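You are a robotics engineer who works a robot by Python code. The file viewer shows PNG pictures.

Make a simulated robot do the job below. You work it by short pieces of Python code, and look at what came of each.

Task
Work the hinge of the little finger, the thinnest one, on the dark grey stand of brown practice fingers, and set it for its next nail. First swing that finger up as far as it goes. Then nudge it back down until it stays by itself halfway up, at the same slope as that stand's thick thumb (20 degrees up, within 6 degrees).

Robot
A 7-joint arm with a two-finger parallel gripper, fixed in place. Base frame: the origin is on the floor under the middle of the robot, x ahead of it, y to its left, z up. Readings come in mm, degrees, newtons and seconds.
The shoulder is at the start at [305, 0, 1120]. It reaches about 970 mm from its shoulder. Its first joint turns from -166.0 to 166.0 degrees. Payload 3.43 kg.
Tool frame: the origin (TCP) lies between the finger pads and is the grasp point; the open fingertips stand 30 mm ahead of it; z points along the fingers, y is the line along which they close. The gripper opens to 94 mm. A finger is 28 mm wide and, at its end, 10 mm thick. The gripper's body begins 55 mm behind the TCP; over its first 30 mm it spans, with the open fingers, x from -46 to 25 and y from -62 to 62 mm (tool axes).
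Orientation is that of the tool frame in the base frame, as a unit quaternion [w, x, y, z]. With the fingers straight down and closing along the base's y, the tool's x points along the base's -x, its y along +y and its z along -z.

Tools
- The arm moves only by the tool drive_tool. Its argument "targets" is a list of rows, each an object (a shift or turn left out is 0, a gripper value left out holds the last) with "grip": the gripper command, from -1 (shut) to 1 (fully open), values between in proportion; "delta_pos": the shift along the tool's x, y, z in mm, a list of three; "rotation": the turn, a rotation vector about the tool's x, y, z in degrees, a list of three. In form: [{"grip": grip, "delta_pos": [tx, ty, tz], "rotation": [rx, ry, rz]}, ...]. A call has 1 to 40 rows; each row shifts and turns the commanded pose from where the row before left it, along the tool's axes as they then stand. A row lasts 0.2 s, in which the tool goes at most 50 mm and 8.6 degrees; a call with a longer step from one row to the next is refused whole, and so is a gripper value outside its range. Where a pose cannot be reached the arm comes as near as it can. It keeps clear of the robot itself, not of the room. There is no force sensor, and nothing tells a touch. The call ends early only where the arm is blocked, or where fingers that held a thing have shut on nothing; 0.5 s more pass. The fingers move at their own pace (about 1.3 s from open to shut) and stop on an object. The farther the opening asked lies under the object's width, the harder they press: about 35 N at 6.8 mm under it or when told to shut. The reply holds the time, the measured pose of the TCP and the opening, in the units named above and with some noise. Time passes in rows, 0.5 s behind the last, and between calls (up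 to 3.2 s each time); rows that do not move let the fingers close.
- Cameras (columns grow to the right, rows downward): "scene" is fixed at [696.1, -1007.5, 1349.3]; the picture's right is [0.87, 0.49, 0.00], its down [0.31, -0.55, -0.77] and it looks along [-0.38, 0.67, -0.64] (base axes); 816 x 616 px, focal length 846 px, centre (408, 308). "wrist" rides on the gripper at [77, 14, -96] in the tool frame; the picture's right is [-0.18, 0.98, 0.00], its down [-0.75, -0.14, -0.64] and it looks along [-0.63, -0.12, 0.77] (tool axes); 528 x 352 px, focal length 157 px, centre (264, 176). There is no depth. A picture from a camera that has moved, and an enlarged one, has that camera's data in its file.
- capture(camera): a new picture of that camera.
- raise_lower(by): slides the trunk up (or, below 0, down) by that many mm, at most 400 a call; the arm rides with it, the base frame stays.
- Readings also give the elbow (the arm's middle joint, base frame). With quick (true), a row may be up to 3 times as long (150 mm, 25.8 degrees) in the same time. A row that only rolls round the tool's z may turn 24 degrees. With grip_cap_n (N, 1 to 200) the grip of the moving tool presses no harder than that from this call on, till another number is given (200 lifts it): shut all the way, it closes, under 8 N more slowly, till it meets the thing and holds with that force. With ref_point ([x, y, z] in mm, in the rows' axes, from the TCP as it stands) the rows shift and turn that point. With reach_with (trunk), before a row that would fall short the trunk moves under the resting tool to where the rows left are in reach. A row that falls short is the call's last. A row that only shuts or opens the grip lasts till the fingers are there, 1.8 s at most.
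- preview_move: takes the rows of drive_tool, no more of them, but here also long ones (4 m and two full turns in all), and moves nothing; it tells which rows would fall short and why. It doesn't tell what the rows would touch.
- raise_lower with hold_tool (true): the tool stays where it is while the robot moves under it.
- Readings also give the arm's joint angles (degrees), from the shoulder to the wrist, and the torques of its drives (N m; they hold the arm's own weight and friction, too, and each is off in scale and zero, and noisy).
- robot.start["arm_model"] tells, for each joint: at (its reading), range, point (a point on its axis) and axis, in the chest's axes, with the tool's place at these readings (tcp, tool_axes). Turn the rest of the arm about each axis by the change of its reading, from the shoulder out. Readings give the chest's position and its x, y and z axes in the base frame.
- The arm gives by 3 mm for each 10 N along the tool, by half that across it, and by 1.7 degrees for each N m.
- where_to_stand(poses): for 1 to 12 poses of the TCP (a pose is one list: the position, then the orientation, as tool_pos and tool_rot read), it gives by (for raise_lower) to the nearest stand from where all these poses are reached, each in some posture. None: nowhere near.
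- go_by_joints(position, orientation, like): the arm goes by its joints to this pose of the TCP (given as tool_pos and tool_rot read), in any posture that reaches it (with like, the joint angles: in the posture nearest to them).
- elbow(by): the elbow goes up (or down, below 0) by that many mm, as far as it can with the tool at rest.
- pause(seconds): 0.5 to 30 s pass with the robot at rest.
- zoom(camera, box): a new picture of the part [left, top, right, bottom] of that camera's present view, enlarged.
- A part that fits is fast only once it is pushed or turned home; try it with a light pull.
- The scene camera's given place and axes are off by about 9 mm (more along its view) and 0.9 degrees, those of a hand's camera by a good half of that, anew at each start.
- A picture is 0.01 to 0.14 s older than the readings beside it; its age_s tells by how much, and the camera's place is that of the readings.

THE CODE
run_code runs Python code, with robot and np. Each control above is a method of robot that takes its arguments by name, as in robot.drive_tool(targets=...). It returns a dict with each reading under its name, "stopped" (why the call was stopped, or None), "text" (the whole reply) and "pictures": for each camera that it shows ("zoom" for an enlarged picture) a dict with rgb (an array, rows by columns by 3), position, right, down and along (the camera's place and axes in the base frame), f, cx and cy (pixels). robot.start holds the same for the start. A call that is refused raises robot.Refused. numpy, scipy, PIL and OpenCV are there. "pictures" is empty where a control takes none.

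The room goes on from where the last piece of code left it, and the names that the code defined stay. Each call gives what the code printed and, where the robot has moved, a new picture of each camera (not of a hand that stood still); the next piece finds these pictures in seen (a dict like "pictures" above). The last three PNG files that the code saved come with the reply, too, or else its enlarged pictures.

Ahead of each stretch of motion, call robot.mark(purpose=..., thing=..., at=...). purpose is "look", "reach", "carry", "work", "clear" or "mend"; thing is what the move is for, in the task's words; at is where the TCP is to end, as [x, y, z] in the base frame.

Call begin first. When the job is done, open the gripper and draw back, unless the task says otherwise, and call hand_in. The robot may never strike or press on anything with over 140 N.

Request:
begin()

```text
The code runs in /workdir/runs/start0.
time_s: 0.0
tool_pos: [236.8, -529.0, 974.4]
tool_rot: [-0.001, 0.0, 1.0, 0.001]
gripper_width: 93.9
joint angles: [49.6, 96.7, 87.5, 102.6, 82.9, 91.0, 27.6]
joint torques: [0.46, 22.92, -10.13, -0.96, 0.11, -0.17, 0.08]
elbow: [533.3, -327.8, 1167.9]
trunk travel left (down, up): [-235.0, 255.0]
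chest position: [306.1, -1.3, 1119.0]
chest axes: [[1.0, 0.0002, -0.0012], [-0.0002, 1.0, 0.0009], [0.0012, -0.0009, 1.0]]
at 0 s; pictures: scene, wrist
```

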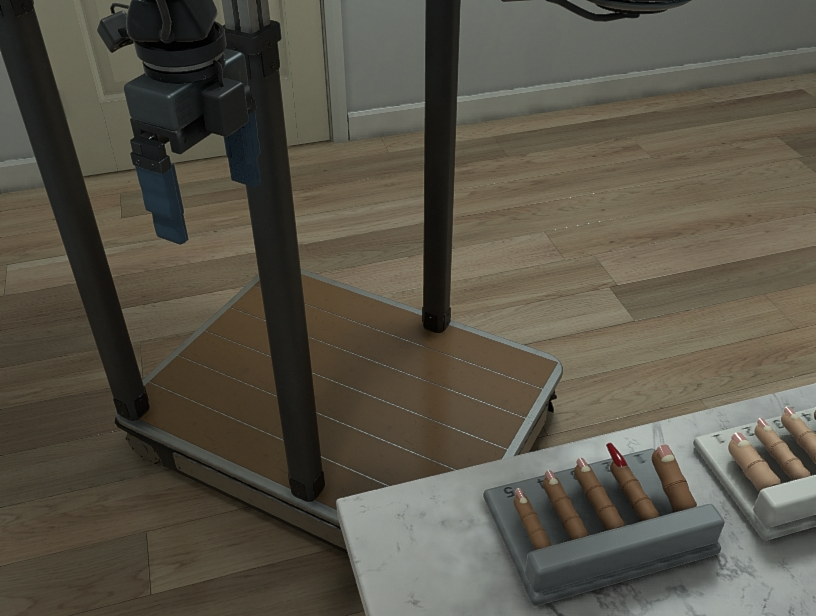

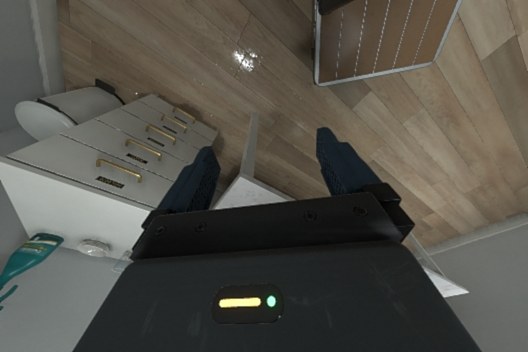

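```python
print(robot.start.keys())
print(robot.start['arm_model'])
for k,p in robot.start['pictures'].items():
    print(k,{a:b for a,b in p.items() if a!='rgb'})
z=robot.zoom(camera='scene',box=[470,410,740,616])
z2=robot.zoom(camera='scene',box=[480,460,616,600])
print(z['text'])
print({a:b for a,b in z['pictures']['zoom'].items() if a!='rgb'}, z['pictures']['zoom']['rgb'].shape)
```

```text
dict_keys(['stopped', 'text', 'time_s', 'tool_pos', 'tool_rot', 'gripper_width', 'joint angles', 'joint torques', 'elbow', 'trunk travel left (down, up)', 'chest position', 'chest axes', 'pictures', 'arm_model'])
{'at': [49.64, 96.74, 87.45, 102.58, 82.86, 91.0, 27.56], 'range': [[-164.0, 164.0], [-84.0, 124.0], [-147.0, 147.0], [2.0, 147.0], [-164.0, 164.0], [-115.0, 115.0], [-172.0, 172.0]], 'point': [[-1.5, 1.1, 101.2], [-1.3, 1.0, 1.2], [76.4, -90.4, 15.6], [227.8, -328.8, 50.8], [144.5, -416.0, 57.6], [-70.8, -528.5, 61.7], [-70.7, -528.5, -8.3]], 'axis': [[0.0012, -0.0009, -1.0], [-0.7619, -0.6476, -0.0003], [0.643, -0.7566, 0.1189], [0.0433, -0.1191, -0.9919], [-0.8863, -0.4628, 0.0169], [0.4629, -0.8864, 0.0013], [0.0012, -0.0009, -1.0]], 'slides': [False, False, False, False, False, False, False], 'tcp': [-70.5, -528.6, -143.3], 'tool_axes': [[-1.0, -0.0002, -0.0012], [-0.0002, 1.0, -0.0009], [0.0012, -0.0009, -1.0]]}
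scene {'position': array([  696.1, -1007.5,  1349.3]), 'right': array([0.8702, 0.4927, 0.    ]), 'down': array([ 0.3138, -0.5543, -0.7709]), 'along': array([-0.3798,  0.6708, -0.637 ]), 'f': 846.2, 'cx': 408.0, 'cy': 308.0, 'age_s': 0.104}
wrist {'position': array([ 160.5, -516.7, 1071. ]), 'right': array([ 1.830e-01,  9.831e-01, -9.000e-04]), 'down': array([ 0.7549, -0.1399,  0.6407]), 'along': array([ 0.6297, -0.1179, -0.7678]), 'f': 156.8, 'cx': 264.0, 'cy': 176.0, 'age_s': 0.12}
2.99 times; it has an f, cx and cy of its own
{'position': array([  696.1, -1007.5,  1349.3]), 'right': array([0.8702, 0.4927, 0.    ]), 'down': array([ 0.3138, -0.5543, -0.7709]), 'along': array([-0.3798,  0.6708, -0.637 ]), 'f': 2530.5, 'cx': -181.1, 'cy': -305.0, 'age_s': 0.104} (616, 816, 3)
at 0 s; pictures: 002_zoom.png, 003_zoom.png
```

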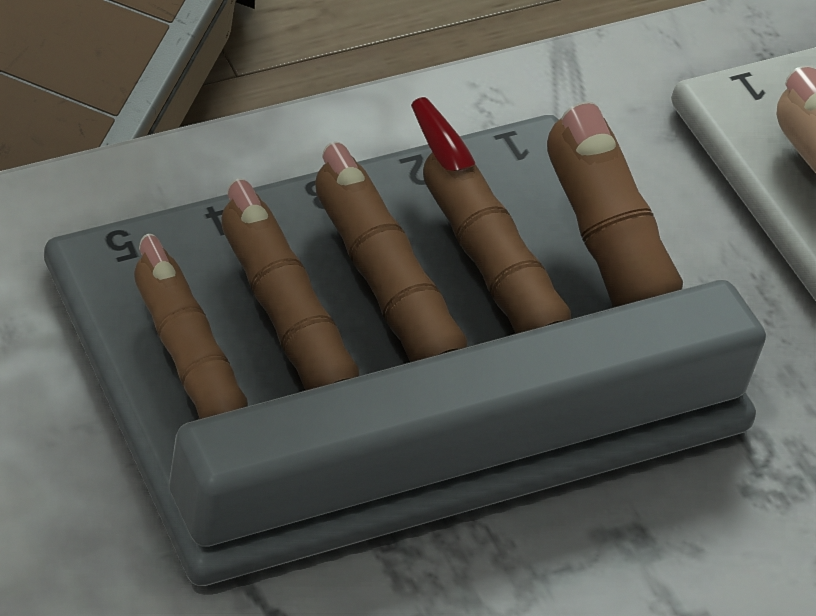

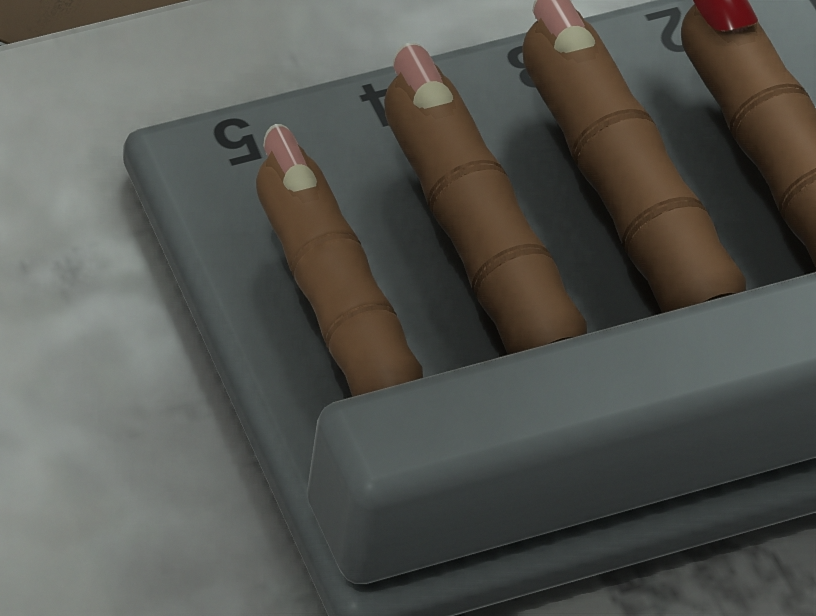

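```python
z=robot.zoom(camera='scene',box=[680,380,816,560])
z2=robot.zoom(camera='wrist',box=[190,100,330,220])
z3=robot.zoom(camera='wrist',box=[380,200,528,330])
z4=robot.zoom(camera='scene',box=[300,450,440,560])
for zz in (z,z2,z3,z4):
    print({a:b for a,b in zz['pictures']['zoom'].items() if a!='rgb'}, zz['pictures']['zoom']['rgb'].shape)
```

```text
{'position': array([  696.1, -1007.5,  1349.3]), 'right': array([0.8702, 0.4927, 0.    ]), 'down': array([ 0.3138, -0.5543, -0.7709]), 'along': array([-0.3798,  0.6708, -0.637 ]), 'f': 2896.0, 'cx': -580.3, 'cy': -246.4, 'age_s': 0.104} (616, 816, 3)
{'position': array([ 160.5, -516.7, 1071. ]), 'right': array([ 1.830e-01,  9.831e-01, -9.000e-04]), 'down': array([ 0.7549, -0.1399,  0.6407]), 'along': array([ 0.6297, -0.1179, -0.7678]), 'f': 460.0, 'cx': 275.7, 'cy': 222.9, 'age_s': 0.12} (352, 528, 3)
{'position': array([ 160.5, -516.7, 1071. ]), 'right': array([ 1.830e-01,  9.831e-01, -9.000e-04]), 'down': array([ 0.7549, -0.1399,  0.6407]), 'along': array([ 0.6297, -0.1179, -0.7678]), 'f': 424.6, 'cx': -186.8, 'cy': -65.0, 'age_s': 0.12} (352, 528, 3)
{'position': array([  696.1, -1007.5,  1349.3]), 'right': array([0.8702, 0.4927, 0.    ]), 'down': array([ 0.3138, -0.5543, -0.7709]), 'along': array([-0.3798,  0.6708, -0.637 ]), 'f': 4738.8, 'cx': 620.8, 'cy': -795.2, 'age_s': 0.104} (616, 816, 3)
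at 0 s; pictures: 005_zoom.png, 006_zoom.png, 007_zoom.png
```

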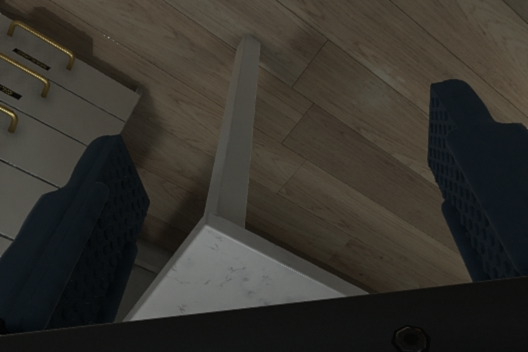

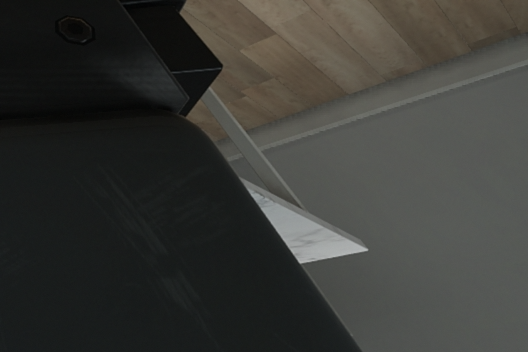

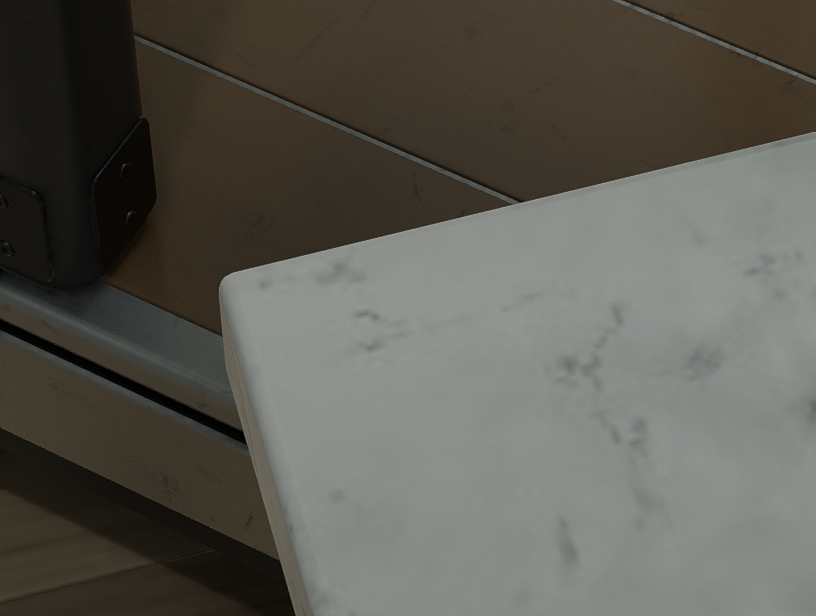

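```python
def ray(p,u,v):
    d=p['along']+p['right']*(u-p['cx'])/p['f']+p['down']*(v-p['cy'])/p['f']
    return np.array(p['position'],float), d/np.linalg.norm(d)
def tri(*rs):
    A=np.zeros((3,3));b=np.zeros(3)
    for o,d in rs:
        M=np.eye(3)-np.outer(d,d);A+=M;b+=M@o
    x=np.linalg.solve(A,b)
    return x,[np.linalg.norm(np.cross(x-o,d)) for o,d in rs]
def onz(p,u,v,z):
    o,d=ray(p,u,v); return o+d*(z-o[2])/d[2]
def proj(p,X):
    X=np.array(X,float)-p['position']
    return np.stack([p['cx']+p['f']*(X@p['right'])/(X@p['along']),p['cy']+p['f']*(X@p['down'])/(X@p['along'])],-1)
np.set_printoptions(precision=2,suppress=True)
P=lambda z:z['pictures']['zoom']
c,e=tri(ray(P(z4),226,279),ray(P(z2),207,225));print(c,e)
zs=robot.zoom(camera='scene',box=[470,410,740,616]);S0=P(zs)
zs2=robot.zoom(camera='scene',box=[480,460,616,600]);S0b=P(zs2)
h=c[2]
print('edge',onz(P(z4),816,135,h),onz(P(z4),316,616,h),onz(P(z3),367,250,h), onz(robot.start['pictures']['scene'],816,384,h))
for n,uv in dict(fl=(48,243),fr=(553,116),bl=(195,578),br=(755,410)).items():
    print(n,onz(S0,*uv,h+8))
```

```text
[ 414.82 -631.05  747.24] [np.float64(2.843694017699906), np.float64(2.8436940176999643)]
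edge [ 480.46 -562.8   747.24] [ 458.27 -678.16  747.24] [1735.35  652.57  747.24] [ 754.03 -275.58  747.24]
fl [ 523.89 -567.57  755.24]
fr [ 637.76 -447.4   755.24]
bl [ 603.67 -646.47  755.24]
br [ 717.49 -523.51  755.24]
at 0 s; pictures: 008_zoom.png, 009_zoom.png
```

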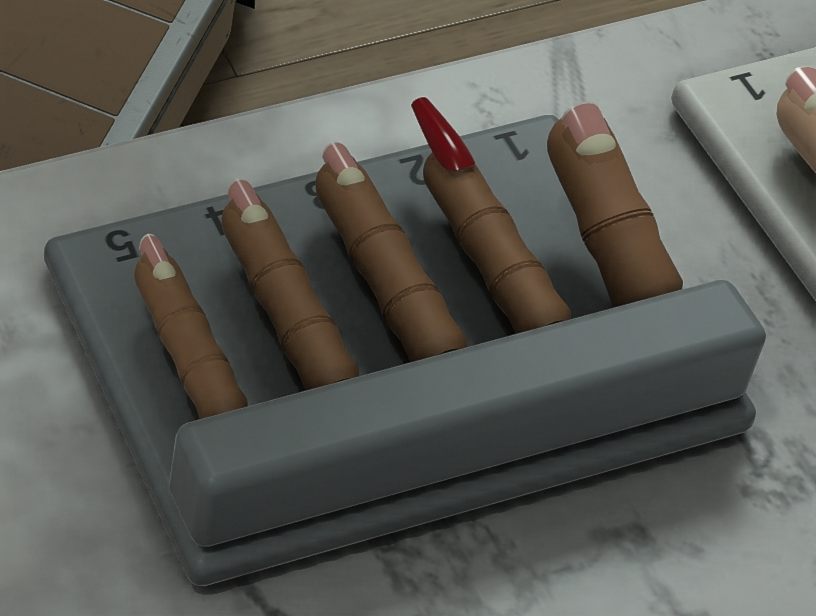

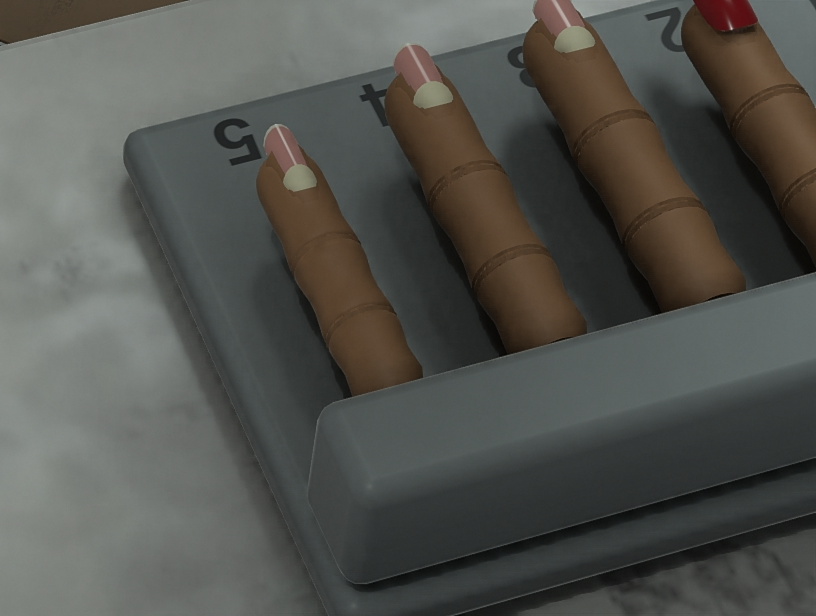

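```python
zg=robot.zoom(camera='scene',box=[90,0,330,260]);G=P(zg)
zg2=robot.zoom(camera='scene',box=[120,100,290,250]);G2=P(zg2)
from scipy.spatial.transform import Rotation as Rot
def Rq(q): return Rot.from_quat([q[1],q[2],q[3],q[0]]).as_matrix()
def qR(R):
    q=Rot.from_matrix(R).as_quat(); return [float(q[3]),float(q[0]),float(q[1]),float(q[2])]
T0=np.array(robot.start['tool_pos']);R0=Rq(robot.start['tool_rot'])
for y in (-57,-47,47,57):
    for x in (-14,0,14):
        print(x,y,proj(G2,T0+R0@np.array([x,y,30])))
zw=robot.zoom(camera='wrist',box=[130,100,430,280]);W0=P(zw)
for y in (-47,47):
    for x in (-14,0,14):
        print(x,y,proj(W0,T0+R0@np.array([x,y,30])))
```

```text
-14 -57 [361.33 554.73]
0 -57 [308.66 535.5 ]
14 -57 [256.76 516.55]
-14 -47 [393.44 530.57]
0 -47 [341.03 511.7 ]
14 -47 [289.37 493.1 ]
-14 47 [668.38 323.78]
0 47 [618.31 307.82]
14 47 [568.91 292.07]
-14 57 [695.04 303.73]
0 57 [645.22 288.04]
14 57 [596.05 272.55]
-14 -47 [164.51 143.21]
0 -47 [155.73 123.61]
14 -47 [145.87 101.6 ]
-14 47 [329.35 118.6 ]
0 47 [330.2  95.9]
14 47 [331.16  70.16]
at 0 s; pictures: 010_zoom.png, 011_zoom.png, 012_zoom.png
```

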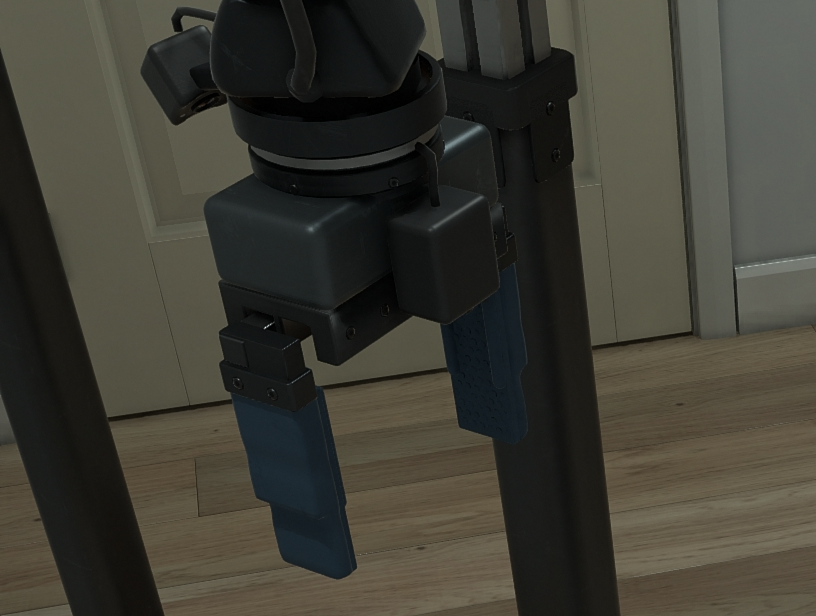

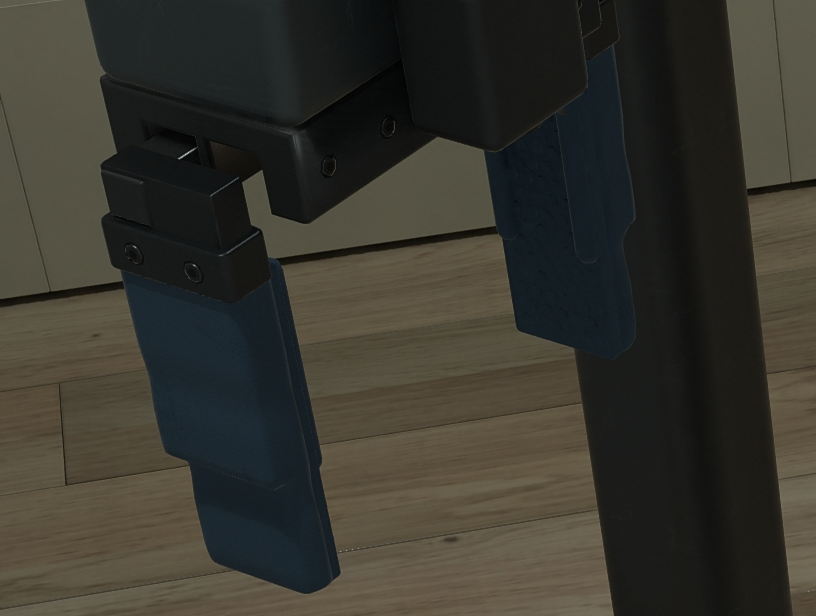

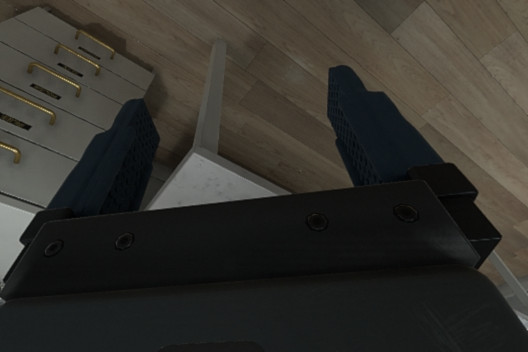

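```python
obs=[((-14,-47,30),(341,574)),((-14,47,30),(616,360)),((14,47,30),(517,330))]
A=[];B=[]
for pt,uv in obs:
    X=T0+R0@np.array(pt,float);o,d=ray(G2,*uv);A.append(d);B.append((X-o)/np.linalg.norm(X-o))
a_=np.mean(A,0);b_=np.mean(B,0);rv=np.cross(a_,b_);print(np.degrees(rv))
Rc=Rot.from_rotvec(rv).as_matrix()
def corr(p,Rc=Rc,dt=np.zeros(3)):
    q=dict(p)
    for k in('right','down','along'):q[k]=Rc@p[k]
    q['position']=p['position']+dt
    return q
c,e=tri(ray(corr(P(z4)),226,279),ray(P(z2),207,225));print(c,e)
h=c[2]
pts={n:onz(corr(S0),*uv,h+8) for n,uv in dict(fl=(48,243),fr=(553,116),bl=(195,578),br=(755,410)).items()}
print(pts)
print('edge dir',(lambda d:np.degrees(np.arctan2(d[1],d[0])))(pts['fr']-pts['fl']),(lambda d:np.degrees(np.arctan2(d[1],d[0])))(pts['fl']-pts['bl']))
for zz in (18,24,30,36):
    print(zz,onz(corr(S0b),290,180,h+zz),onz(corr(S0b),385,385,h+zz))
def frame(yaw):
    a=np.array([np.cos(np.radians(yaw)),np.sin(np.radians(yaw)),0]);f=np.array([-a[1],a[0],0]);return a,f
a,f=frame(46);up=np.array([0,0,1.])
def toolR(el):
    zt=a*np.cos(np.radians(el))-up*np.sin(np.radians(el));xt=f;return np.stack([xt,np.cross(zt,xt),zt],1)
Rt=toolR(45)
tip=onz(corr(S0b),305,215,h+26)
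poses=[list(tip-Rt[:,2]*(30+d))+qR(Rt) for d in (90,0)]
print(poses)
print(robot.where_to_stand(poses=[[float(x) for x in p] for p in poses])['text'])
```

```text
[ 0.7   0.01 -0.77]
[ 416.42 -625.26  751.3 ] [np.float64(3.4263695282844604), np.float64(3.426369528284373)]
{'fl': array([ 529.41, -557.04,  759.3 ]), 'fr': array([ 645.04, -436.76,  759.3 ]), 'bl': array([ 608.45, -637.81,  759.3 ]), 'br': array([ 724.06, -515.09,  759.3 ])}
edge dir 46.12883835806873 134.38177806616875
18 [ 563.79 -558.96  769.3 ] [ 597.29 -593.82  769.3 ]
24 [ 565.16 -563.6   775.3 ] [ 598.31 -598.1   775.3 ]
30 [ 566.53 -568.24  781.3 ] [ 599.33 -602.37  781.3 ]
36 [ 567.9  -572.88  787.3 ] [ 600.35 -606.65  787.3 ]
[[np.float64(512.3581749147663), np.float64(-632.4194115433654), np.float64(862.1493611247511), 0.14335573695499484, 0.34609136440073845, 0.8566061861091764, 0.35481789989911233], [np.float64(556.5659629071262), np.float64(-586.64090697165), np.float64(798.5097508179617), 0.14335573695499484, 0.34609136440073845, 0.8566061861091764, 0.35481789989911233]]
by: None
at 0 s; pictures: scene, wrist
```

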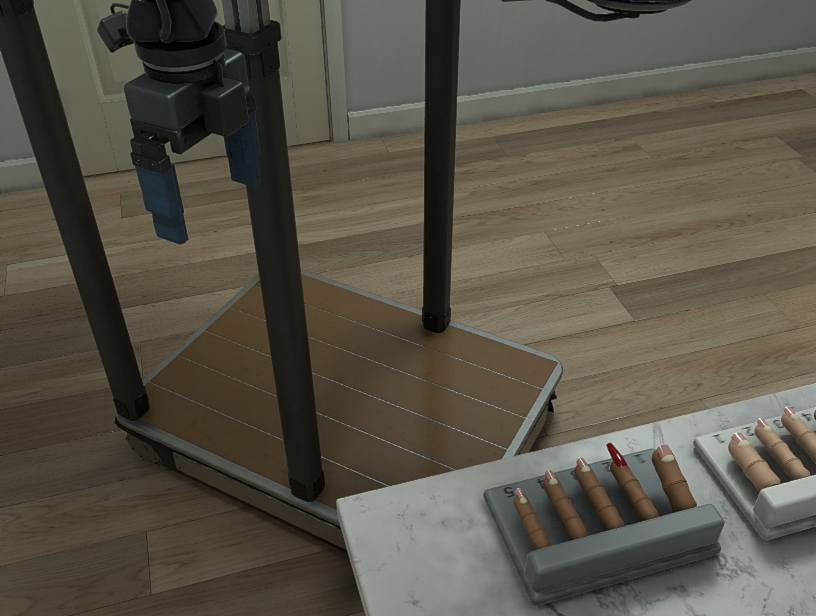

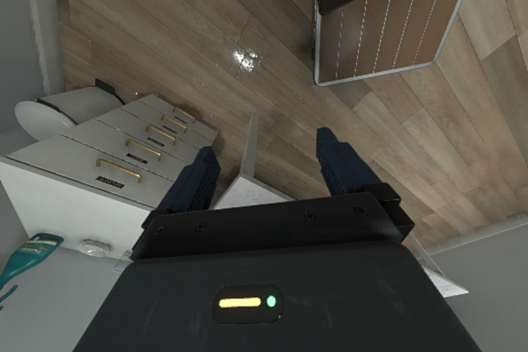

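```python
from scipy.optimize import least_squares
AM=robot.start['arm_model'];q_at=np.array(AM['at']);rng=np.array(AM['range'])
chest=np.array(robot.start['chest position']);chestR=np.array(robot.start['chest axes']).T
def fk(q,dz=0):
    R=np.eye(3);t=np.zeros(3);pts=[]
    for i in range(7):
        p=np.array(AM['point'][i]);ax=np.array(AM['axis'][i])
        pts.append(R@p+t)
        Ri=Rot.from_rotvec(ax/np.linalg.norm(ax)*np.radians(q[i]-q_at[i])).as_matrix()
        t=t+R@(p-Ri@p);R=R@Ri
    return chest+[0,0,dz]+chestR@(R@np.array(AM['tcp'])+t),chestR@R@np.array(AM['tool_axes']).T,[chest+[0,0,dz]+chestR@p for p in pts]
def ik(T,R,q0,dz=0):
    def r(q):
        t,Rr,_=fk(q,dz);return np.r_[t-T,200*Rot.from_matrix(Rr@R.T).as_rotvec(),0.005*(q-q0)]
    s=least_squares(r,np.clip(q0,rng[:,0]+1,rng[:,1]-1),bounds=(rng[:,0],rng[:,1]));return s.x,np.linalg.norm(s.fun[:6])
print(fk(q_at)[0])
def toolR2(el,az):
    # az: angle of horizontal approach from +a toward -f
    hdir=a*np.cos(np.radians(az))-f*np.sin(np.radians(az))
    zt=hdir*np.cos(np.radians(el))-up*np.sin(np.radians(el));xt=np.cross(up,hdir);return np.stack([xt,np.cross(zt,xt),zt],1)
for az in (0,20,45,70,90):
  for el in (30,45,60,75,90):
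    Rt=toolR2(el,az);out=[]
    for d in (60,0):
        q,e=ik(tip-Rt[:,2]*(30+d),Rt,q_at);out+= [np.round(q),round(e,1)]
    print(az,el,*out)
```

```text
[ 235.53 -529.79  975.31]
0 30 [ 79.  79. 121.  12. 105. 113. 139.] 15.1 [ 72.  77. 121.  19. 105. 113. 135.] 0.0
0 45 [ 64.  87. 115.  38.  97. 110. 125.] 0.0 [ 58.  85. 117.  47.  97. 107. 120.] 0.0
0 60 [ 50.  91. 108.  58.  93. 102. 117.] 0.0 [ 47.  88. 111.  61.  94.  98. 116.] 0.0
0 75 [ 39.  92. 102.  71.  91.  93. 115.] 0.0 [ 38.  88. 106.  71.  93.  88. 115.] 0.0
0 90 [ 28.  89.  96.  80.  90.  84. 116.] 0.0 [ 29.  86. 100.  78.  92.  79. 117.] 0.0
20 30 [ 66.  89. 127.  55. 103. 109. 126.] 0.0 [ 61.  88. 130.  58. 104. 105. 124.] 0.0
20 45 [ 56.  94. 120.  66.  99. 102. 124.] 0.0 [ 53.  91. 123.  67. 101.  98. 124.] 0.0
20 60 [ 46.  95. 112.  74.  96.  95. 125.] 0.0 [ 44.  92. 116.  73.  98.  90. 125.] 0.0
20 75 [ 36.  94. 104.  78.  93.  89. 129.] 0.0 [ 36.  90. 108.  77.  95.  84. 130.] 0.0
20 90 [ 28.  89.  96.  80.  90.  84. 136.] 0.0 [ 29.  86. 100.  78.  92.  79. 137.] 0.0
45 30 [ 60. 100. 135.  86. 110.  97. 120.] 0.0 [ 57.  98. 139.  83. 113.  91. 122.] 0.0
45 45 [ 51. 102. 126.  90. 106.  89. 127.] 0.0 [ 49.  99. 130.  86. 109.  84. 128.] 0.0
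45 60 [ 41. 101. 116.  90. 101.  84. 136.] 0.0 [ 41.  98. 121.  86. 104.  78. 138.] 0.0
45 75 [ 33.  96. 106.  87.  96.  82. 148.] 0.0 [ 34.  93. 111.  84.  98.  77. 149.] 0.0
45 90 [ 28.  89.  96.  80.  90.  84. 161.] 0.0 [ 29.  86. 101.  78.  92.  79. 162.] 0.0
70 30 [ 57. 109. 145. 109. 127.  83. 116.] 0.0 [ 55. 105. 147. 101. 131.  78. 119.] 0.0
70 45 [ 46. 111. 134. 108. 119.  73. 130.] 0.0 [ 47. 107. 139. 101. 122.  67. 131.] 0.0
70 60 [ 36. 108. 121. 103. 108.  69. 149.] 0.0 [ 38. 104. 128.  97. 111.  63. 150.] 0.0
70 75 [ 29.  98. 108.  94.  98.  74. 170.] 0.0 [ 31.  95. 113.  89. 100.  68. 170.] 0.0
70 90 [ 27.  95. 104.  88.  90.  76. 172.] 35.1 [ 29.  95. 112.  86.  90.  67. 172.] 33.6
90 30 [ 48. 111. 147. 120. 151.  78. 118.] 0.0 [ 46. 106. 147. 110. 154.  72. 122.] 0.0
90 45 [ 44. 118. 143. 118. 137.  57. 129.] 0.0 [ 46. 113. 147. 108. 139.  53. 131.] 0.0
90 60 [ 33. 114. 128. 110. 114.  52. 160.] 0.0 [ 37. 110. 135. 102. 116.  47. 160.] 0.0
90 75 [ 41. 122. 141. 103.  90.  37. 172.] 26.7 [ 45. 116. 147.  97.  91.  32. 172.] 23.2
90 90 [ 33. 113. 127.  99.  90.  49. 172.] 78.0 [ 39. 112. 139.  97.  90.  39. 172.] 71.0
at 0 s; pictures: none, as the robot has not moved
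```

```python
cmdT=T0.copy();cmdR=R0.copy()
def rows_for(poses,grips=None,T=None,R=None):
    T=cmdT if T is None else T;R=cmdR if R is None else R
    rows=[]
    for i,(Tn,Rn) in enumerate(poses):
        r={'delta_pos':[float(x) for x in R.T@(Tn-T)],'rotation':[float(x) for x in np.degrees(Rot.from_matrix(R.T@Rn).as_rotvec())]}
        if grips is not None and grips[i] is not None:r['grip']=float(grips[i])
        rows.append(r);T,R=Tn,Rn
    return rows
def interp(Ta,Ra,Tb,Rb,n,ease=True):
    rv=Rot.from_matrix(Ra.T@Rb).as_rotvec();out=[]
    for i in range(1,n+1):
        s=i/n
        if ease:s=0.5*s+0.5*(3*s*s-2*s**3)
        out.append((Ta+(Tb-Ta)*s,Ra@Rot.from_rotvec(rv*s).as_matrix()))
    return out
gw=lambda w:w/47-1
for el in (35,40,45,50,55):
    Rt=toolR2(el,0)
    ps=[(tip-Rt[:,2]*(30+d),Rt) for d in (60,30,0)]+[(tip-Rt[:,2]*30+up*32-f*12,Rot.from_rotvec(a*np.radians(40)).as_matrix()@Rt)]
    print(el,robot.preview_move(targets=rows_for(ps))['text'])
```

```text
35 would fall short: row 1, 4 (row 1: the arm is stretched; short by 12.0 mm and 2.0 degrees; no clear posture reaches the last pose from here; with reach_with the robot looks for a place from which the rows are in reach)
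40 would fall short: row 4 (row 4: the arm is stretched; short by 23.0 mm and 27.0 degrees; no clear posture reaches the last pose from here; with reach_with the robot looks for a place from which the rows are in reach)
45 would fall short: row 4 (row 4: the arm is stretched; short by 20.0 mm and 24.0 degrees; no clear posture reaches the last pose from here; with reach_with the robot looks for a place from which the rows are in reach)
50 would fall short: row 4 (row 4: joint 6 at its end (1 is at the shoulder); short by 17.0 mm and 20.0 degrees; no clear posture reaches the last pose from here; with reach_with the robot looks for a place from which the rows are in reach)
55 would fall short: row 4 (row 4: the arm is stretched; short by 15.0 mm and 18.0 degrees; no clear posture reaches the last pose from here; with reach_with the robot looks for a place from which the rows are in reach)
at 0 s; pictures: scene, wrist
```

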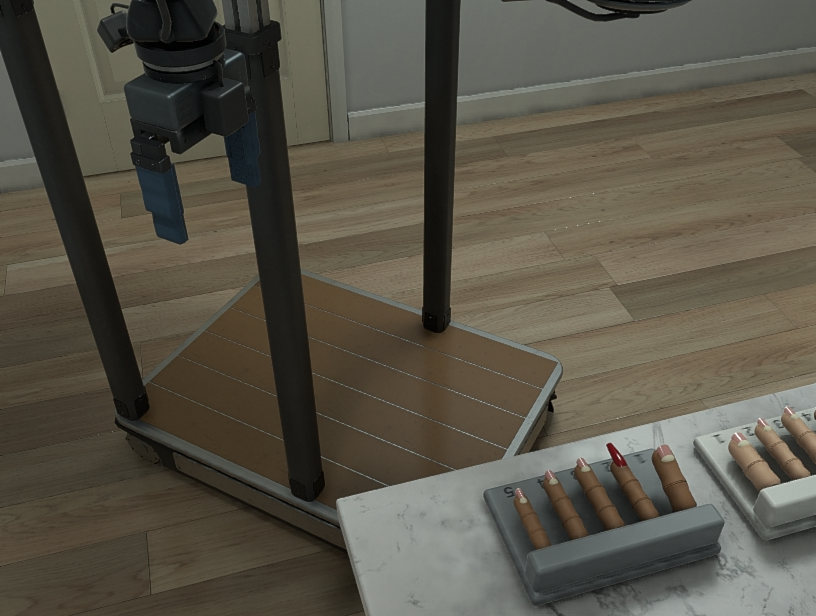

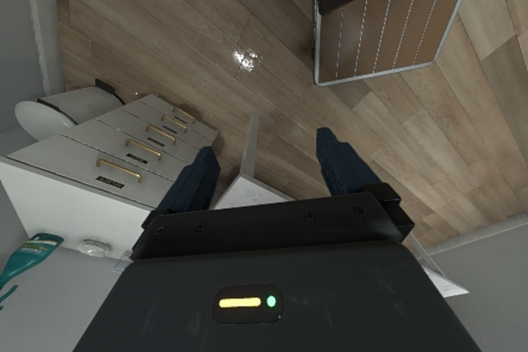

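```python
zp=759.3
C=corr(S0b);C1=corr(S0)
O=onz(C1,48,243,zp)
L=lambda X:np.array([(X-O)@a,(X-O)@f,X[2]-zp])
print('5',L(onz(C,237,142,zp)),'2',L(onz(C,668,30,zp)),'1',L(onz(C1,512,145,zp)))
for hh in (10,14,18,22,26):
    print(hh,L(onz(C,290,182,zp+hh)),L(onz(C,328,262,zp+hh)),L(onz(C,363,332,zp+hh)),L(onz(C,385,385,zp+hh)),'| f4',L(onz(C,425,105,zp+hh)),L(onz(C,544,340,zp+hh)))
print('rail bottom back-left',L(onz(C,352,583,zp)),'bottom front-left',L(onz(C,308,500,zp)))
for hh in (20,24,28,32):
    print(hh,L(onz(C,368,488,zp+hh)),L(onz(C,324,408,zp+hh)))
```

```text
5 [20.12 -7.31  0.  ] 2 [115.74  -6.46   0.  ] 1 [148.9   -6.33   0.  ]
10 [ 22.32 -26.51  10.  ] [ 21.76 -45.99  10.  ] [ 21.61 -62.5   10.  ] [ 20.7  -74.38  10.  ] | f4 [ 55.29 -16.88  10.  ] [ 53.08 -73.98  10.  ]
14 [ 20.73 -29.31  14.  ] [ 20.18 -48.66  14.  ] [ 20.02 -65.05  14.  ] [ 19.12 -76.85  14.  ] | f4 [ 53.47 -19.75  14.  ] [ 51.27 -76.46  14.  ]
18 [ 19.14 -32.11  18.  ] [ 18.59 -51.33  18.  ] [ 18.44 -67.61  18.  ] [ 17.54 -79.32  18.  ] | f4 [ 51.65 -22.62  18.  ] [ 49.47 -78.93  18.  ]
22 [ 17.55 -34.92  22.  ] [ 17. -54.  22.] [ 16.85 -70.16  22.  ] [ 15.96 -81.79  22.  ] | f4 [ 49.83 -25.49  22.  ] [ 47.67 -81.41  22.  ]
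26 [ 15.96 -37.72  26.  ] [ 15.42 -56.66  26.  ] [ 15.27 -72.71  26.  ] [ 14.39 -84.26  26.  ] | f4 [ 48.02 -28.36  26.  ] [ 45.87 -83.88  26.  ]
rail bottom back-left [   1.76 -104.66    0.  ] bottom front-left [  1.03 -86.71   0.  ]
20 [  5.02 -99.31  20.  ] [  4.25 -81.81  20.  ]
24 [   3.52 -101.65   24.  ] [  2.76 -84.28  24.  ]
28 [   2.02 -103.99   28.  ] [  1.27 -86.74  28.  ]
32 [   0.53 -106.33   32.  ] [ -0.22 -89.2   32.  ]
at 0 s; pictures: none, as the robot has not moved
```

```python
W=lambda l:O+a*l[0]+f*l[1]+up*l[2]
Rt=toolR2(48,0);tgt=W([20,-45,15])
Tpre=tgt-Rt[:,2]*(30+65)
path=interp(T0,R0,Tpre,Rt,14)
wp=robot.start['pictures']['wrist']
camT=R0.T@(wp['position']-T0);camR=R0.T@np.stack([wp['right'],wp['down'],wp['along']],1)
def wcam(T,R):
    M=R@camR;return dict(position=T+R@camT,right=M[:,0],down=M[:,1],along=M[:,2],f=156.8,cx=264,cy=176)
for i in (7,9,10,11,13):
    T,R=path[i];print(i,T,L(wcam(T,R)['position']),[proj(wcam(T,R),W(l)).round().tolist() for l in ([0,0,0],[166,0,0],[0,-112,0],[166,-112,0],[20,-25,15],[20,-87,15])])
print(robot.preview_move(targets=rows_for(path))['text'])
```

```text
7 [ 410.36 -582.38  898.13] [-154.26  137.63  226.1 ] [[277.0, 153.0], [338.0, 147.0], [268.0, 196.0], [321.0, 183.0], [287.0, 167.0], [281.0, 190.0]]
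9 [ 460.2  -597.71  876.24] [-131.95   93.8   201.2 ] [[268.0, 132.0], [336.0, 116.0], [267.0, 186.0], [324.0, 163.0], [282.0, 147.0], [280.0, 177.0]]
10 [ 482.54 -604.58  866.42] [-121.72   74.23  190.03] [[261.0, 121.0], [334.0, 100.0], [265.0, 181.0], [324.0, 152.0], [278.0, 137.0], [279.0, 170.0]]
11 [ 502.3  -610.66  857.74] [-112.56   56.97  180.17] [[253.0, 110.0], [331.0, 84.0], [263.0, 177.0], [323.0, 143.0], [273.0, 126.0], [276.0, 164.0]]
13 [ 531.51 -619.64  844.9 ] [-98.8   31.49 165.61] [[236.0, 90.0], [324.0, 58.0], [257.0, 171.0], [320.0, 127.0], [263.0, 109.0], [271.0, 154.0]]
every row is in reach
at 0 s; pictures: scene, wrist
```

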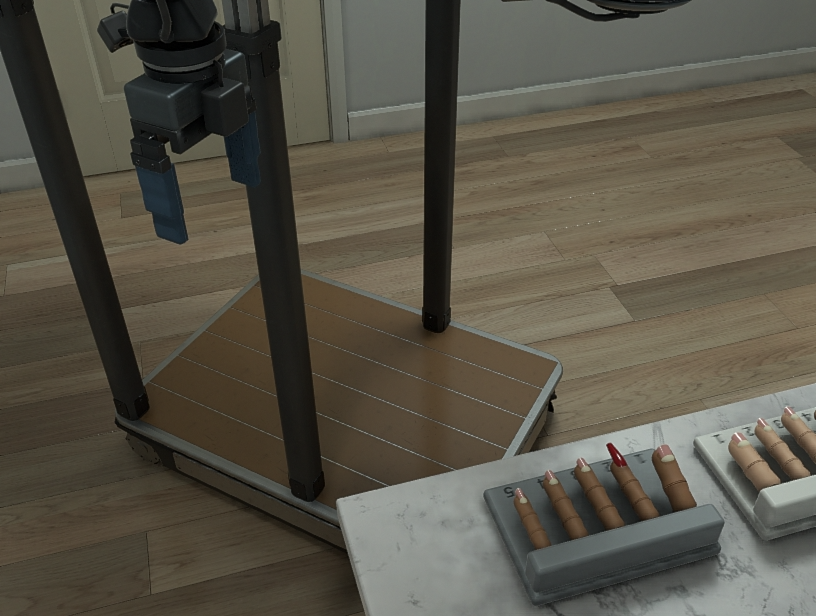

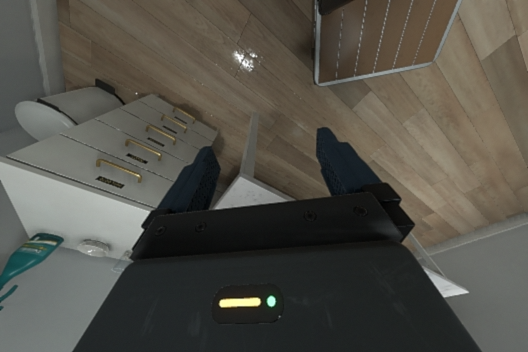

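```python
def go(poses,grips=None,**kw):
    global cmdT,cmdR,last
    r=robot.drive_tool(targets=rows_for(poses,grips),**kw)
    cmdT,cmdR=poses[-1];last=r
    print(r['text']);print('cmd',cmdT,'err',np.array(r['tool_pos'])-cmdT,np.degrees(Rot.from_matrix(cmdR.T@Rq(r['tool_rot'])).as_rotvec()))
    return r
robot.mark(purpose='reach',thing='little finger on the dark grey stand',at=[float(x) for x in Tpre])
Tm,Rm=path[8]
r=go(interp(T0,R0,Tm,Rm,8))
W1=P(robot.zoom(camera='wrist',box=[240,115,360,195]))
S1=P(robot.zoom(camera='scene',box=[280,250,560,480]))
r1=r
```

```text
time_s: 2.7
tool_pos: [434.3, -590.8, 886.8]
tool_rot: [0.094, 0.24, 0.938, 0.231]
gripper_width: 93.9
joint angles: [54.4, 97.2, 110.3, 68.0, 79.1, 102.8, 89.5]
joint torques: [0.45, 27.98, -8.14, -2.5, 0.16, 0.56, 0.04]
elbow: [510.0, -349.1, 1157.6]
joints allow a turn about the tool's z of: [80.0, -270.0]
trunk travel left (down, up): [-235.0, 255.0]
chest position: [305.8, -1.1, 1118.9]
chest axes: [[1.0, 0.0, -0.0013], [0.0, 1.0, 0.001], [0.0013, -0.001, 1.0]]
cmd [ 435.93 -590.24  886.9 ] err [-1.63 -0.56 -0.1 ] [-0.1  -0.07 -0.29]
at 3 s; pictures: scene, wrist, 024_zoom.png, 025_zoom.png
```

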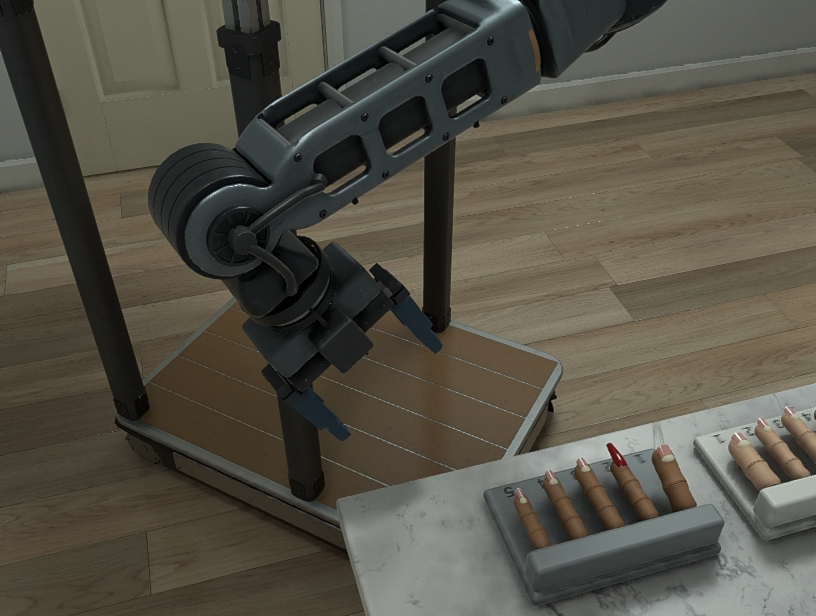

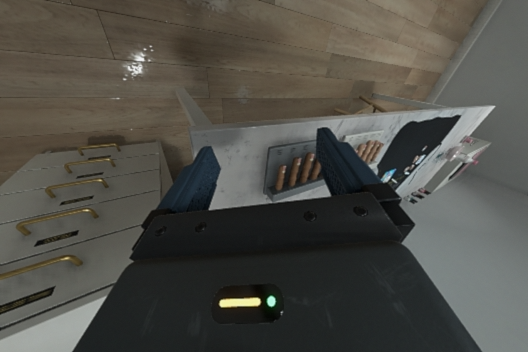

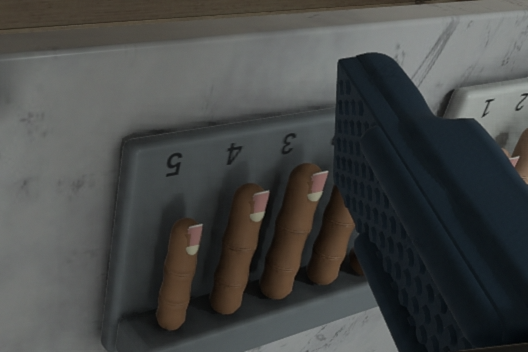

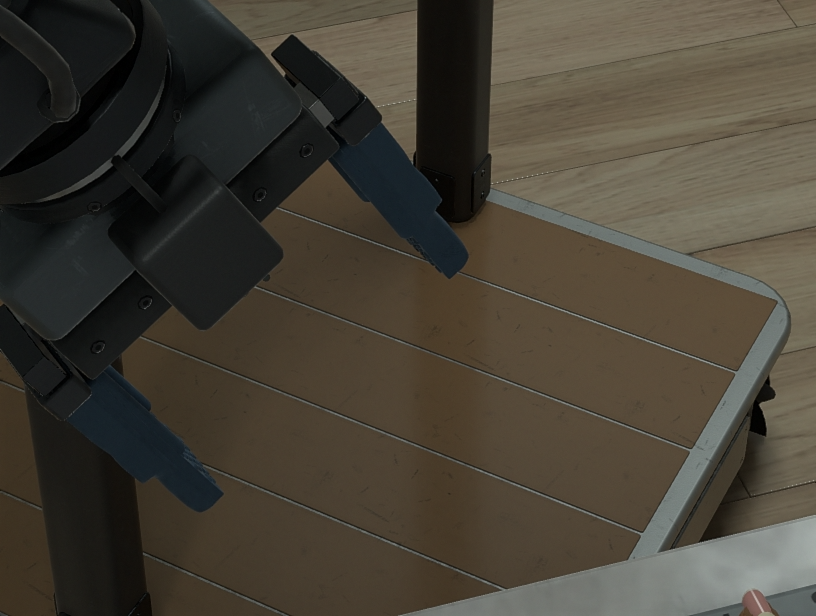

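```python
from PIL import Image,ImageDraw
import cv2
def show(p,name,s=2,pts=None,gam=0.75,crop=None,lines=None):
    im=(255*(p['rgb']/255.)**gam).astype(np.uint8)
    im=Image.fromarray(im).resize((im.shape[1]*s,im.shape[0]*s),Image.BICUBIC)
    d=ImageDraw.Draw(im)
    if pts is not None:
        for X in pts:
            u,v=proj(p,X)*s;d.ellipse([u-2,v-2,u+2,v+2],outline=(255,255,0))
    if lines is not None:
        for ln in lines:
            d.line([tuple(x) for x in proj(p,np.array(ln))*s],fill=(0,255,0),width=1)
    if crop:im=im.crop([c*s for c in crop])
    im.save(name)
W1b=P(robot.zoom(camera='wrist',box=[250,137,338,196]))
W1c=P(robot.zoom(camera='wrist',box=[180,115,268,174]))
W1d=P(robot.zoom(camera='wrist',box=[320,90,500,210]))
show(W1b,'a.png');show(W1c,'b.png');show(W1d,'c.png')
print({k:v for k,v in W1b.items() if k!='rgb'});print({k:v for k,v in W1c.items() if k!='rgb'})
```

```text
{'position': array([ 346.4, -580.7,  973.1]), 'right': array([0.56, 0.68, 0.48]), 'down': array([ 0.41, -0.73,  0.54]), 'along': array([ 0.72, -0.11, -0.69]), 'f': 935.5, 'cx': 85.0, 'cy': 232.7, 'age_s': 0.11}
{'position': array([ 346.4, -580.7,  973.1]), 'right': array([0.56, 0.68, 0.48]), 'down': array([ 0.41, -0.73,  0.54]), 'along': array([ 0.72, -0.11, -0.69]), 'f': 935.5, 'cx': 502.6, 'cy': 363.9, 'age_s': 0.11}
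at 3 s; pictures: a.png, b.png, c.png
```

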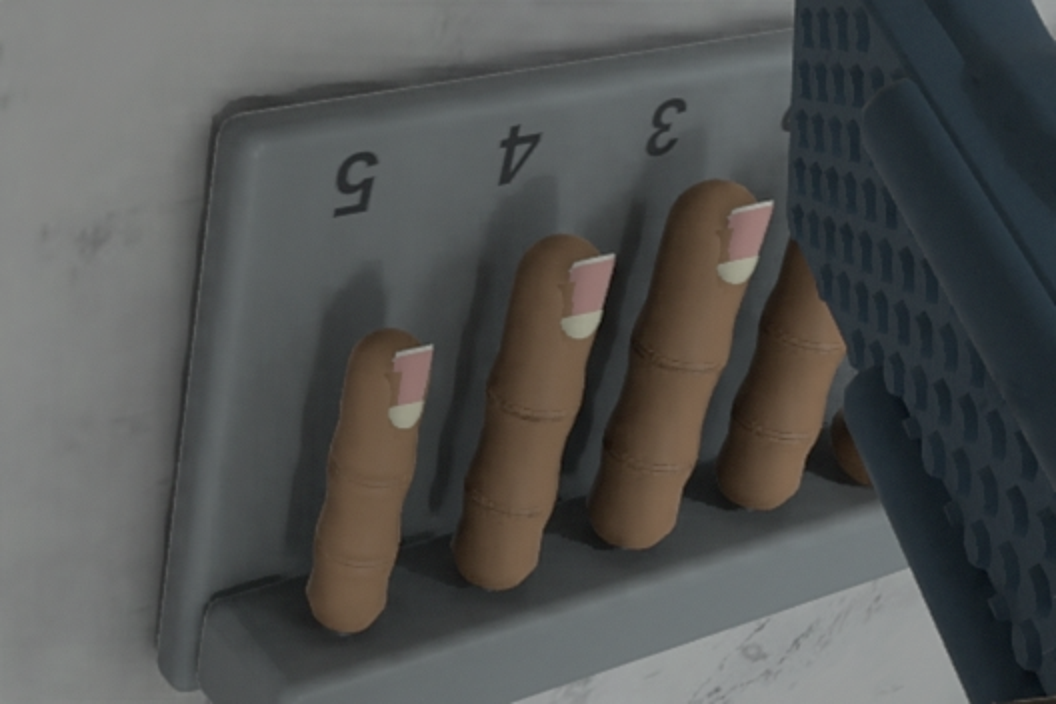

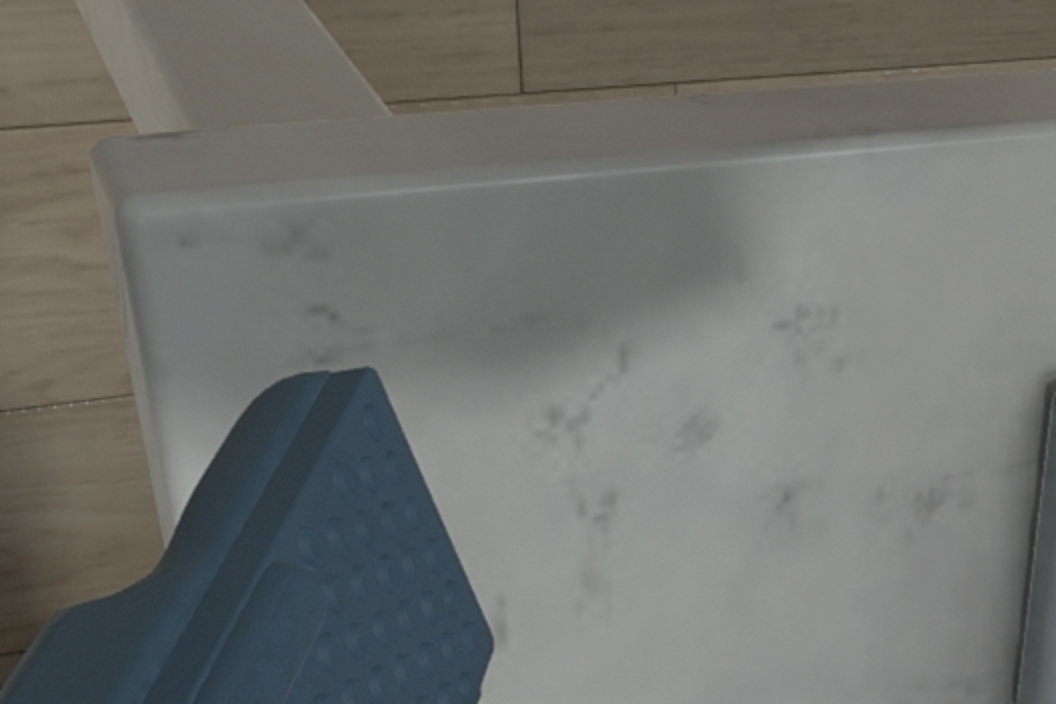

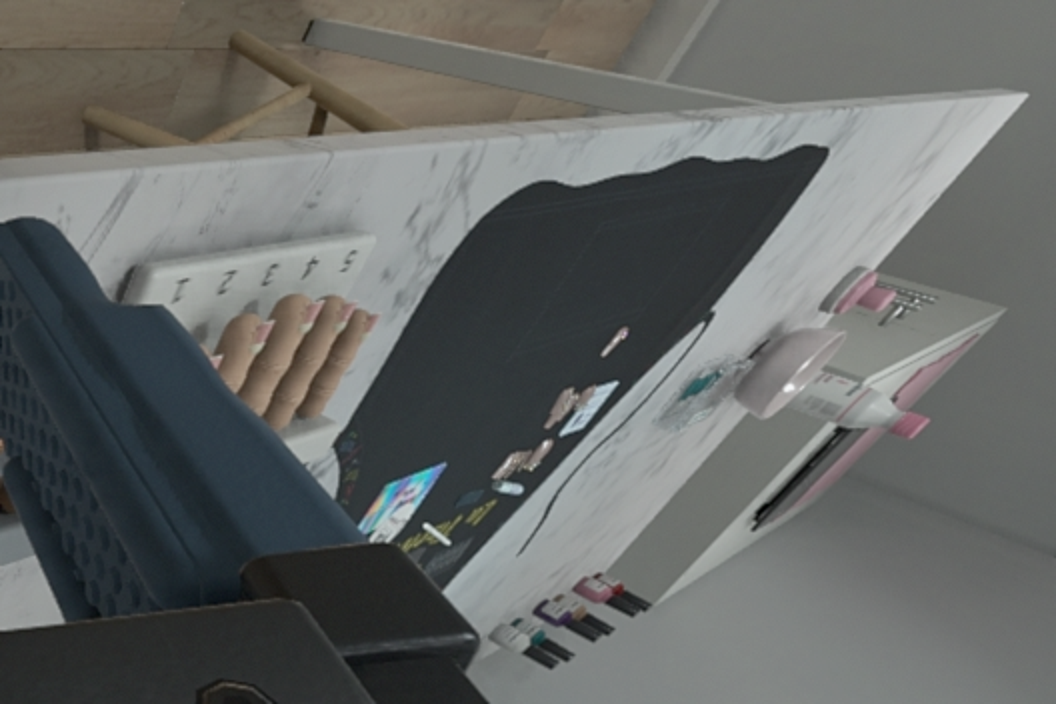

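```python
# obs: (picture, kind, name, u, v)
OBS=[]
def add(p,kind,d,s=1):
    for n,uv in d.items():OBS.append((p,kind,n,uv[0]/s,uv[1]/s))
add(S0b,'s',{'5e':(229,164),'5c':(237,142),'l5':(300,178),'l4':(433,95),'l3':(574,39),'4b':(361,93),'4s':(371,84)})
add(W1b,'w',{'5e':(334,214),'5c':(356,184),'l5':(405,415),'l4':(581,324),'l3':(736,270),'4b':(501,142),'4s':(517,126)},2)
add(P(z4),'s',{'m1':(368,316),'m2':(371,348),'m3':(264,285),'m4':(617,313),'m5':(705,361),'m6':(763,270),'tc':(228,281)})
add(W1c,'w',{'m1':(323,312),'m2':(323,357),'m3':(185,241),'m4':(624,355),'m5':(697,430),'m6':(793,323),'tc':(127,204)},2)
add(P(z2),'w',{'tc':(207,225)})
T1=np.array(r1['tool_pos']);R1=Rq(r1['tool_rot'])
# tips: (picture, kind, T,R, sx, y, u,v)
TIPS=[(G2,'s',T0,R0,-1,-47,341,574),(G2,'s',T0,R0,-1,47,616,360),(G2,'s',T0,R0,1,47,517,330),
(S1,'s',T1,R1,-1,47,450,278),(S1,'s',T1,R1,-1,-47,223,494),
(W1c,'w',T1,R1,1,-47,373/2,368/2),(W1c,'w',T1,R1,-1,-47,494/2,640/2),(W1,'w',T1,R1,1,47,338,60),(W1b,'w',T1,R1,-1,47,788/2,222/2)]
def cc(p,kind,x=None):
    x=CAL if x is None else x
    q=dict(p);M=np.stack([p['right'],p['down'],p['along']],1)
    o=x[0:6] if kind=='s' else x[6:12]
    M2=M@Rot.from_rotvec(np.radians(o[3:])).as_matrix()
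    q['position']=p['position']+M@o[:3];q['right'],q['down'],q['along']=M2.T
    return q
def toolfromcam(p):
    M=np.stack([p['right'],p['down'],p['along']],1);R=M@camR.T;return p['position']-R@camT,R
def bundle(verbose=True):
    global CAL,PT
    names=sorted({o[2] for o in OBS})
    X0=[tri(*[ray(o[0],o[3],o[4]) for o in OBS if o[2]==n])[0] for n in names]
    def res(x,full=False):
        X=dict(zip(names,x[14:].reshape(-1,3)));r=[]
        for p,k,n,u,v in OBS:
            q=cc(p,k,x);r+=list((proj(q,X[n])-[u,v])/q['f']*((X[n]-q['position'])@q['along'])/(0.3 if n!='tc' else 1.5))
        for p,k,T,R,sx,y,u,v in TIPS:
            if k=='w':T,R=toolfromcam(p)
            Xt=T+R@np.array([sx*x[12],y,x[13]]);q=cc(p,k,x);r+=list((proj(q,Xt)-[u,v])/q['f']*((Xt-q['position'])@q['along'])/(0.3 if k=='w' else 1.0))
        r+=list(x[0:3]/[5,5,8])+list(x[3:6]/0.6)+list(x[6:9]/[3,3,4])+list(x[9:12]/0.35)+[(x[12]-13.5)/1,(x[13]-30)/0.5]
        mz=[X[n][2] for n in names if n[0]=='m'];r+=list((np.array(mz)-np.mean(mz))/0.3)
        return np.array(r)
    s=least_squares(res,np.r_[np.zeros(12),13.5,30,np.ravel(X0)])
    CAL=s.x[:14];PT=dict(zip(names,s.x[14:].reshape(-1,3)))
    sd=np.sqrt(np.diag(np.linalg.inv(s.jac.T@s.jac)))[14:].reshape(-1,3)
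    if verbose:
        print('cal',CAL,'rms',np.sqrt(np.mean(s.fun**2)));print(s.fun.round(1))
        for n,d in zip(names,sd):print(n,PT[n],L(PT[n]),d)
bundle()
```

```text
cal [ 5.62  5.   -5.1   0.71  0.43  1.02  0.87  1.77  0.14 -0.05  0.33 -0.51
 13.5  29.83] rms 0.5871504213852131
[ 0.7 -0.7  0.5 -0.5 -0.2  0.2 -0.2  0.3 -0.5  0.7 -0.6  0.7 -0.5  0.5
 -1.   0.1 -0.7  0.1  0.3 -0.   0.4 -0.   0.8 -0.1  0.9 -0.1  0.7 -0.1
  0.1 -0.1  0.6 -0.5  0.4 -0.   0.3 -0.   0.   0.1  0.3 -0.1  0.2  0.2
 -0.1  0.1 -0.7  0.4 -0.3 -0.  -0.4 -0.1 -0.  -0.1 -0.3 -0.   0.  -1.
 -0.6  0.6 -0.7 -1.6 -1.3 -0.4 -0.6 -0.1 -0.7  0.5  0.1 -0.1  0.9 -0.6
  1.2  0.6 -0.5  0.3 -0.9 -0.3  1.1  1.  -0.6  1.2  0.7  1.7  0.3  0.6
  0.  -0.2  1.  -1.5  0.  -0.3 -0.1 -0.3  0.1  0.1  0.1  0.1]
4b [ 569.84 -539.02  768.04] [ 41.06 -16.56   8.74] [1.15 0.83 1.34]
4s [ 570.62 -535.39  767.41] [ 44.2  -14.6    8.11] [1.16 0.84 1.35]
5c [ 552.97 -560.61  767.24] [ 13.8  -19.42   7.94] [1.05 0.73 1.3 ]
5e [ 553.77 -566.26  767.33] [ 10.29 -23.93   8.03] [1.05 0.72 1.29]
l3 [ 606.52 -526.66  791.72] [ 75.42 -34.37  32.42] [1.28 0.9  1.25]
l4 [ 587.43 -551.55  791.03] [ 44.26 -37.93  31.73] [1.17 0.78 1.2 ]
l5 [ 572.52 -580.94  790.17] [ 12.76 -47.61  30.87] [1.07 0.69 1.16]
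m1 [ 443.7  -624.55  754.  ] [-108.1    14.76   -5.3 ] [0.62 0.52 1.26]
m2 [ 447.26 -629.29  753.92] [-109.03    8.9    -5.38] [0.63 0.53 1.26]
m3 [ 426.4  -627.09  754.03] [-121.94   25.44   -5.27] [0.58 0.51 1.26]
m4 [ 477.56 -605.86  754.05] [-71.13   3.38  -5.25] [0.74 0.56 1.27]
m5 [ 493.77 -607.57  754.05] [-61.1   -9.47  -5.25] [0.8  0.58 1.27]
m6 [ 493.7  -587.8   754.04] [-46.93   4.32  -5.26] [0.81 0.59 1.27]
tc [ 419.68 -626.9   750.3 ] [-126.48   30.4    -9.  ] [1.17 1.12 2.09]
at 3 s; pictures: none, as the robot has not moved
```

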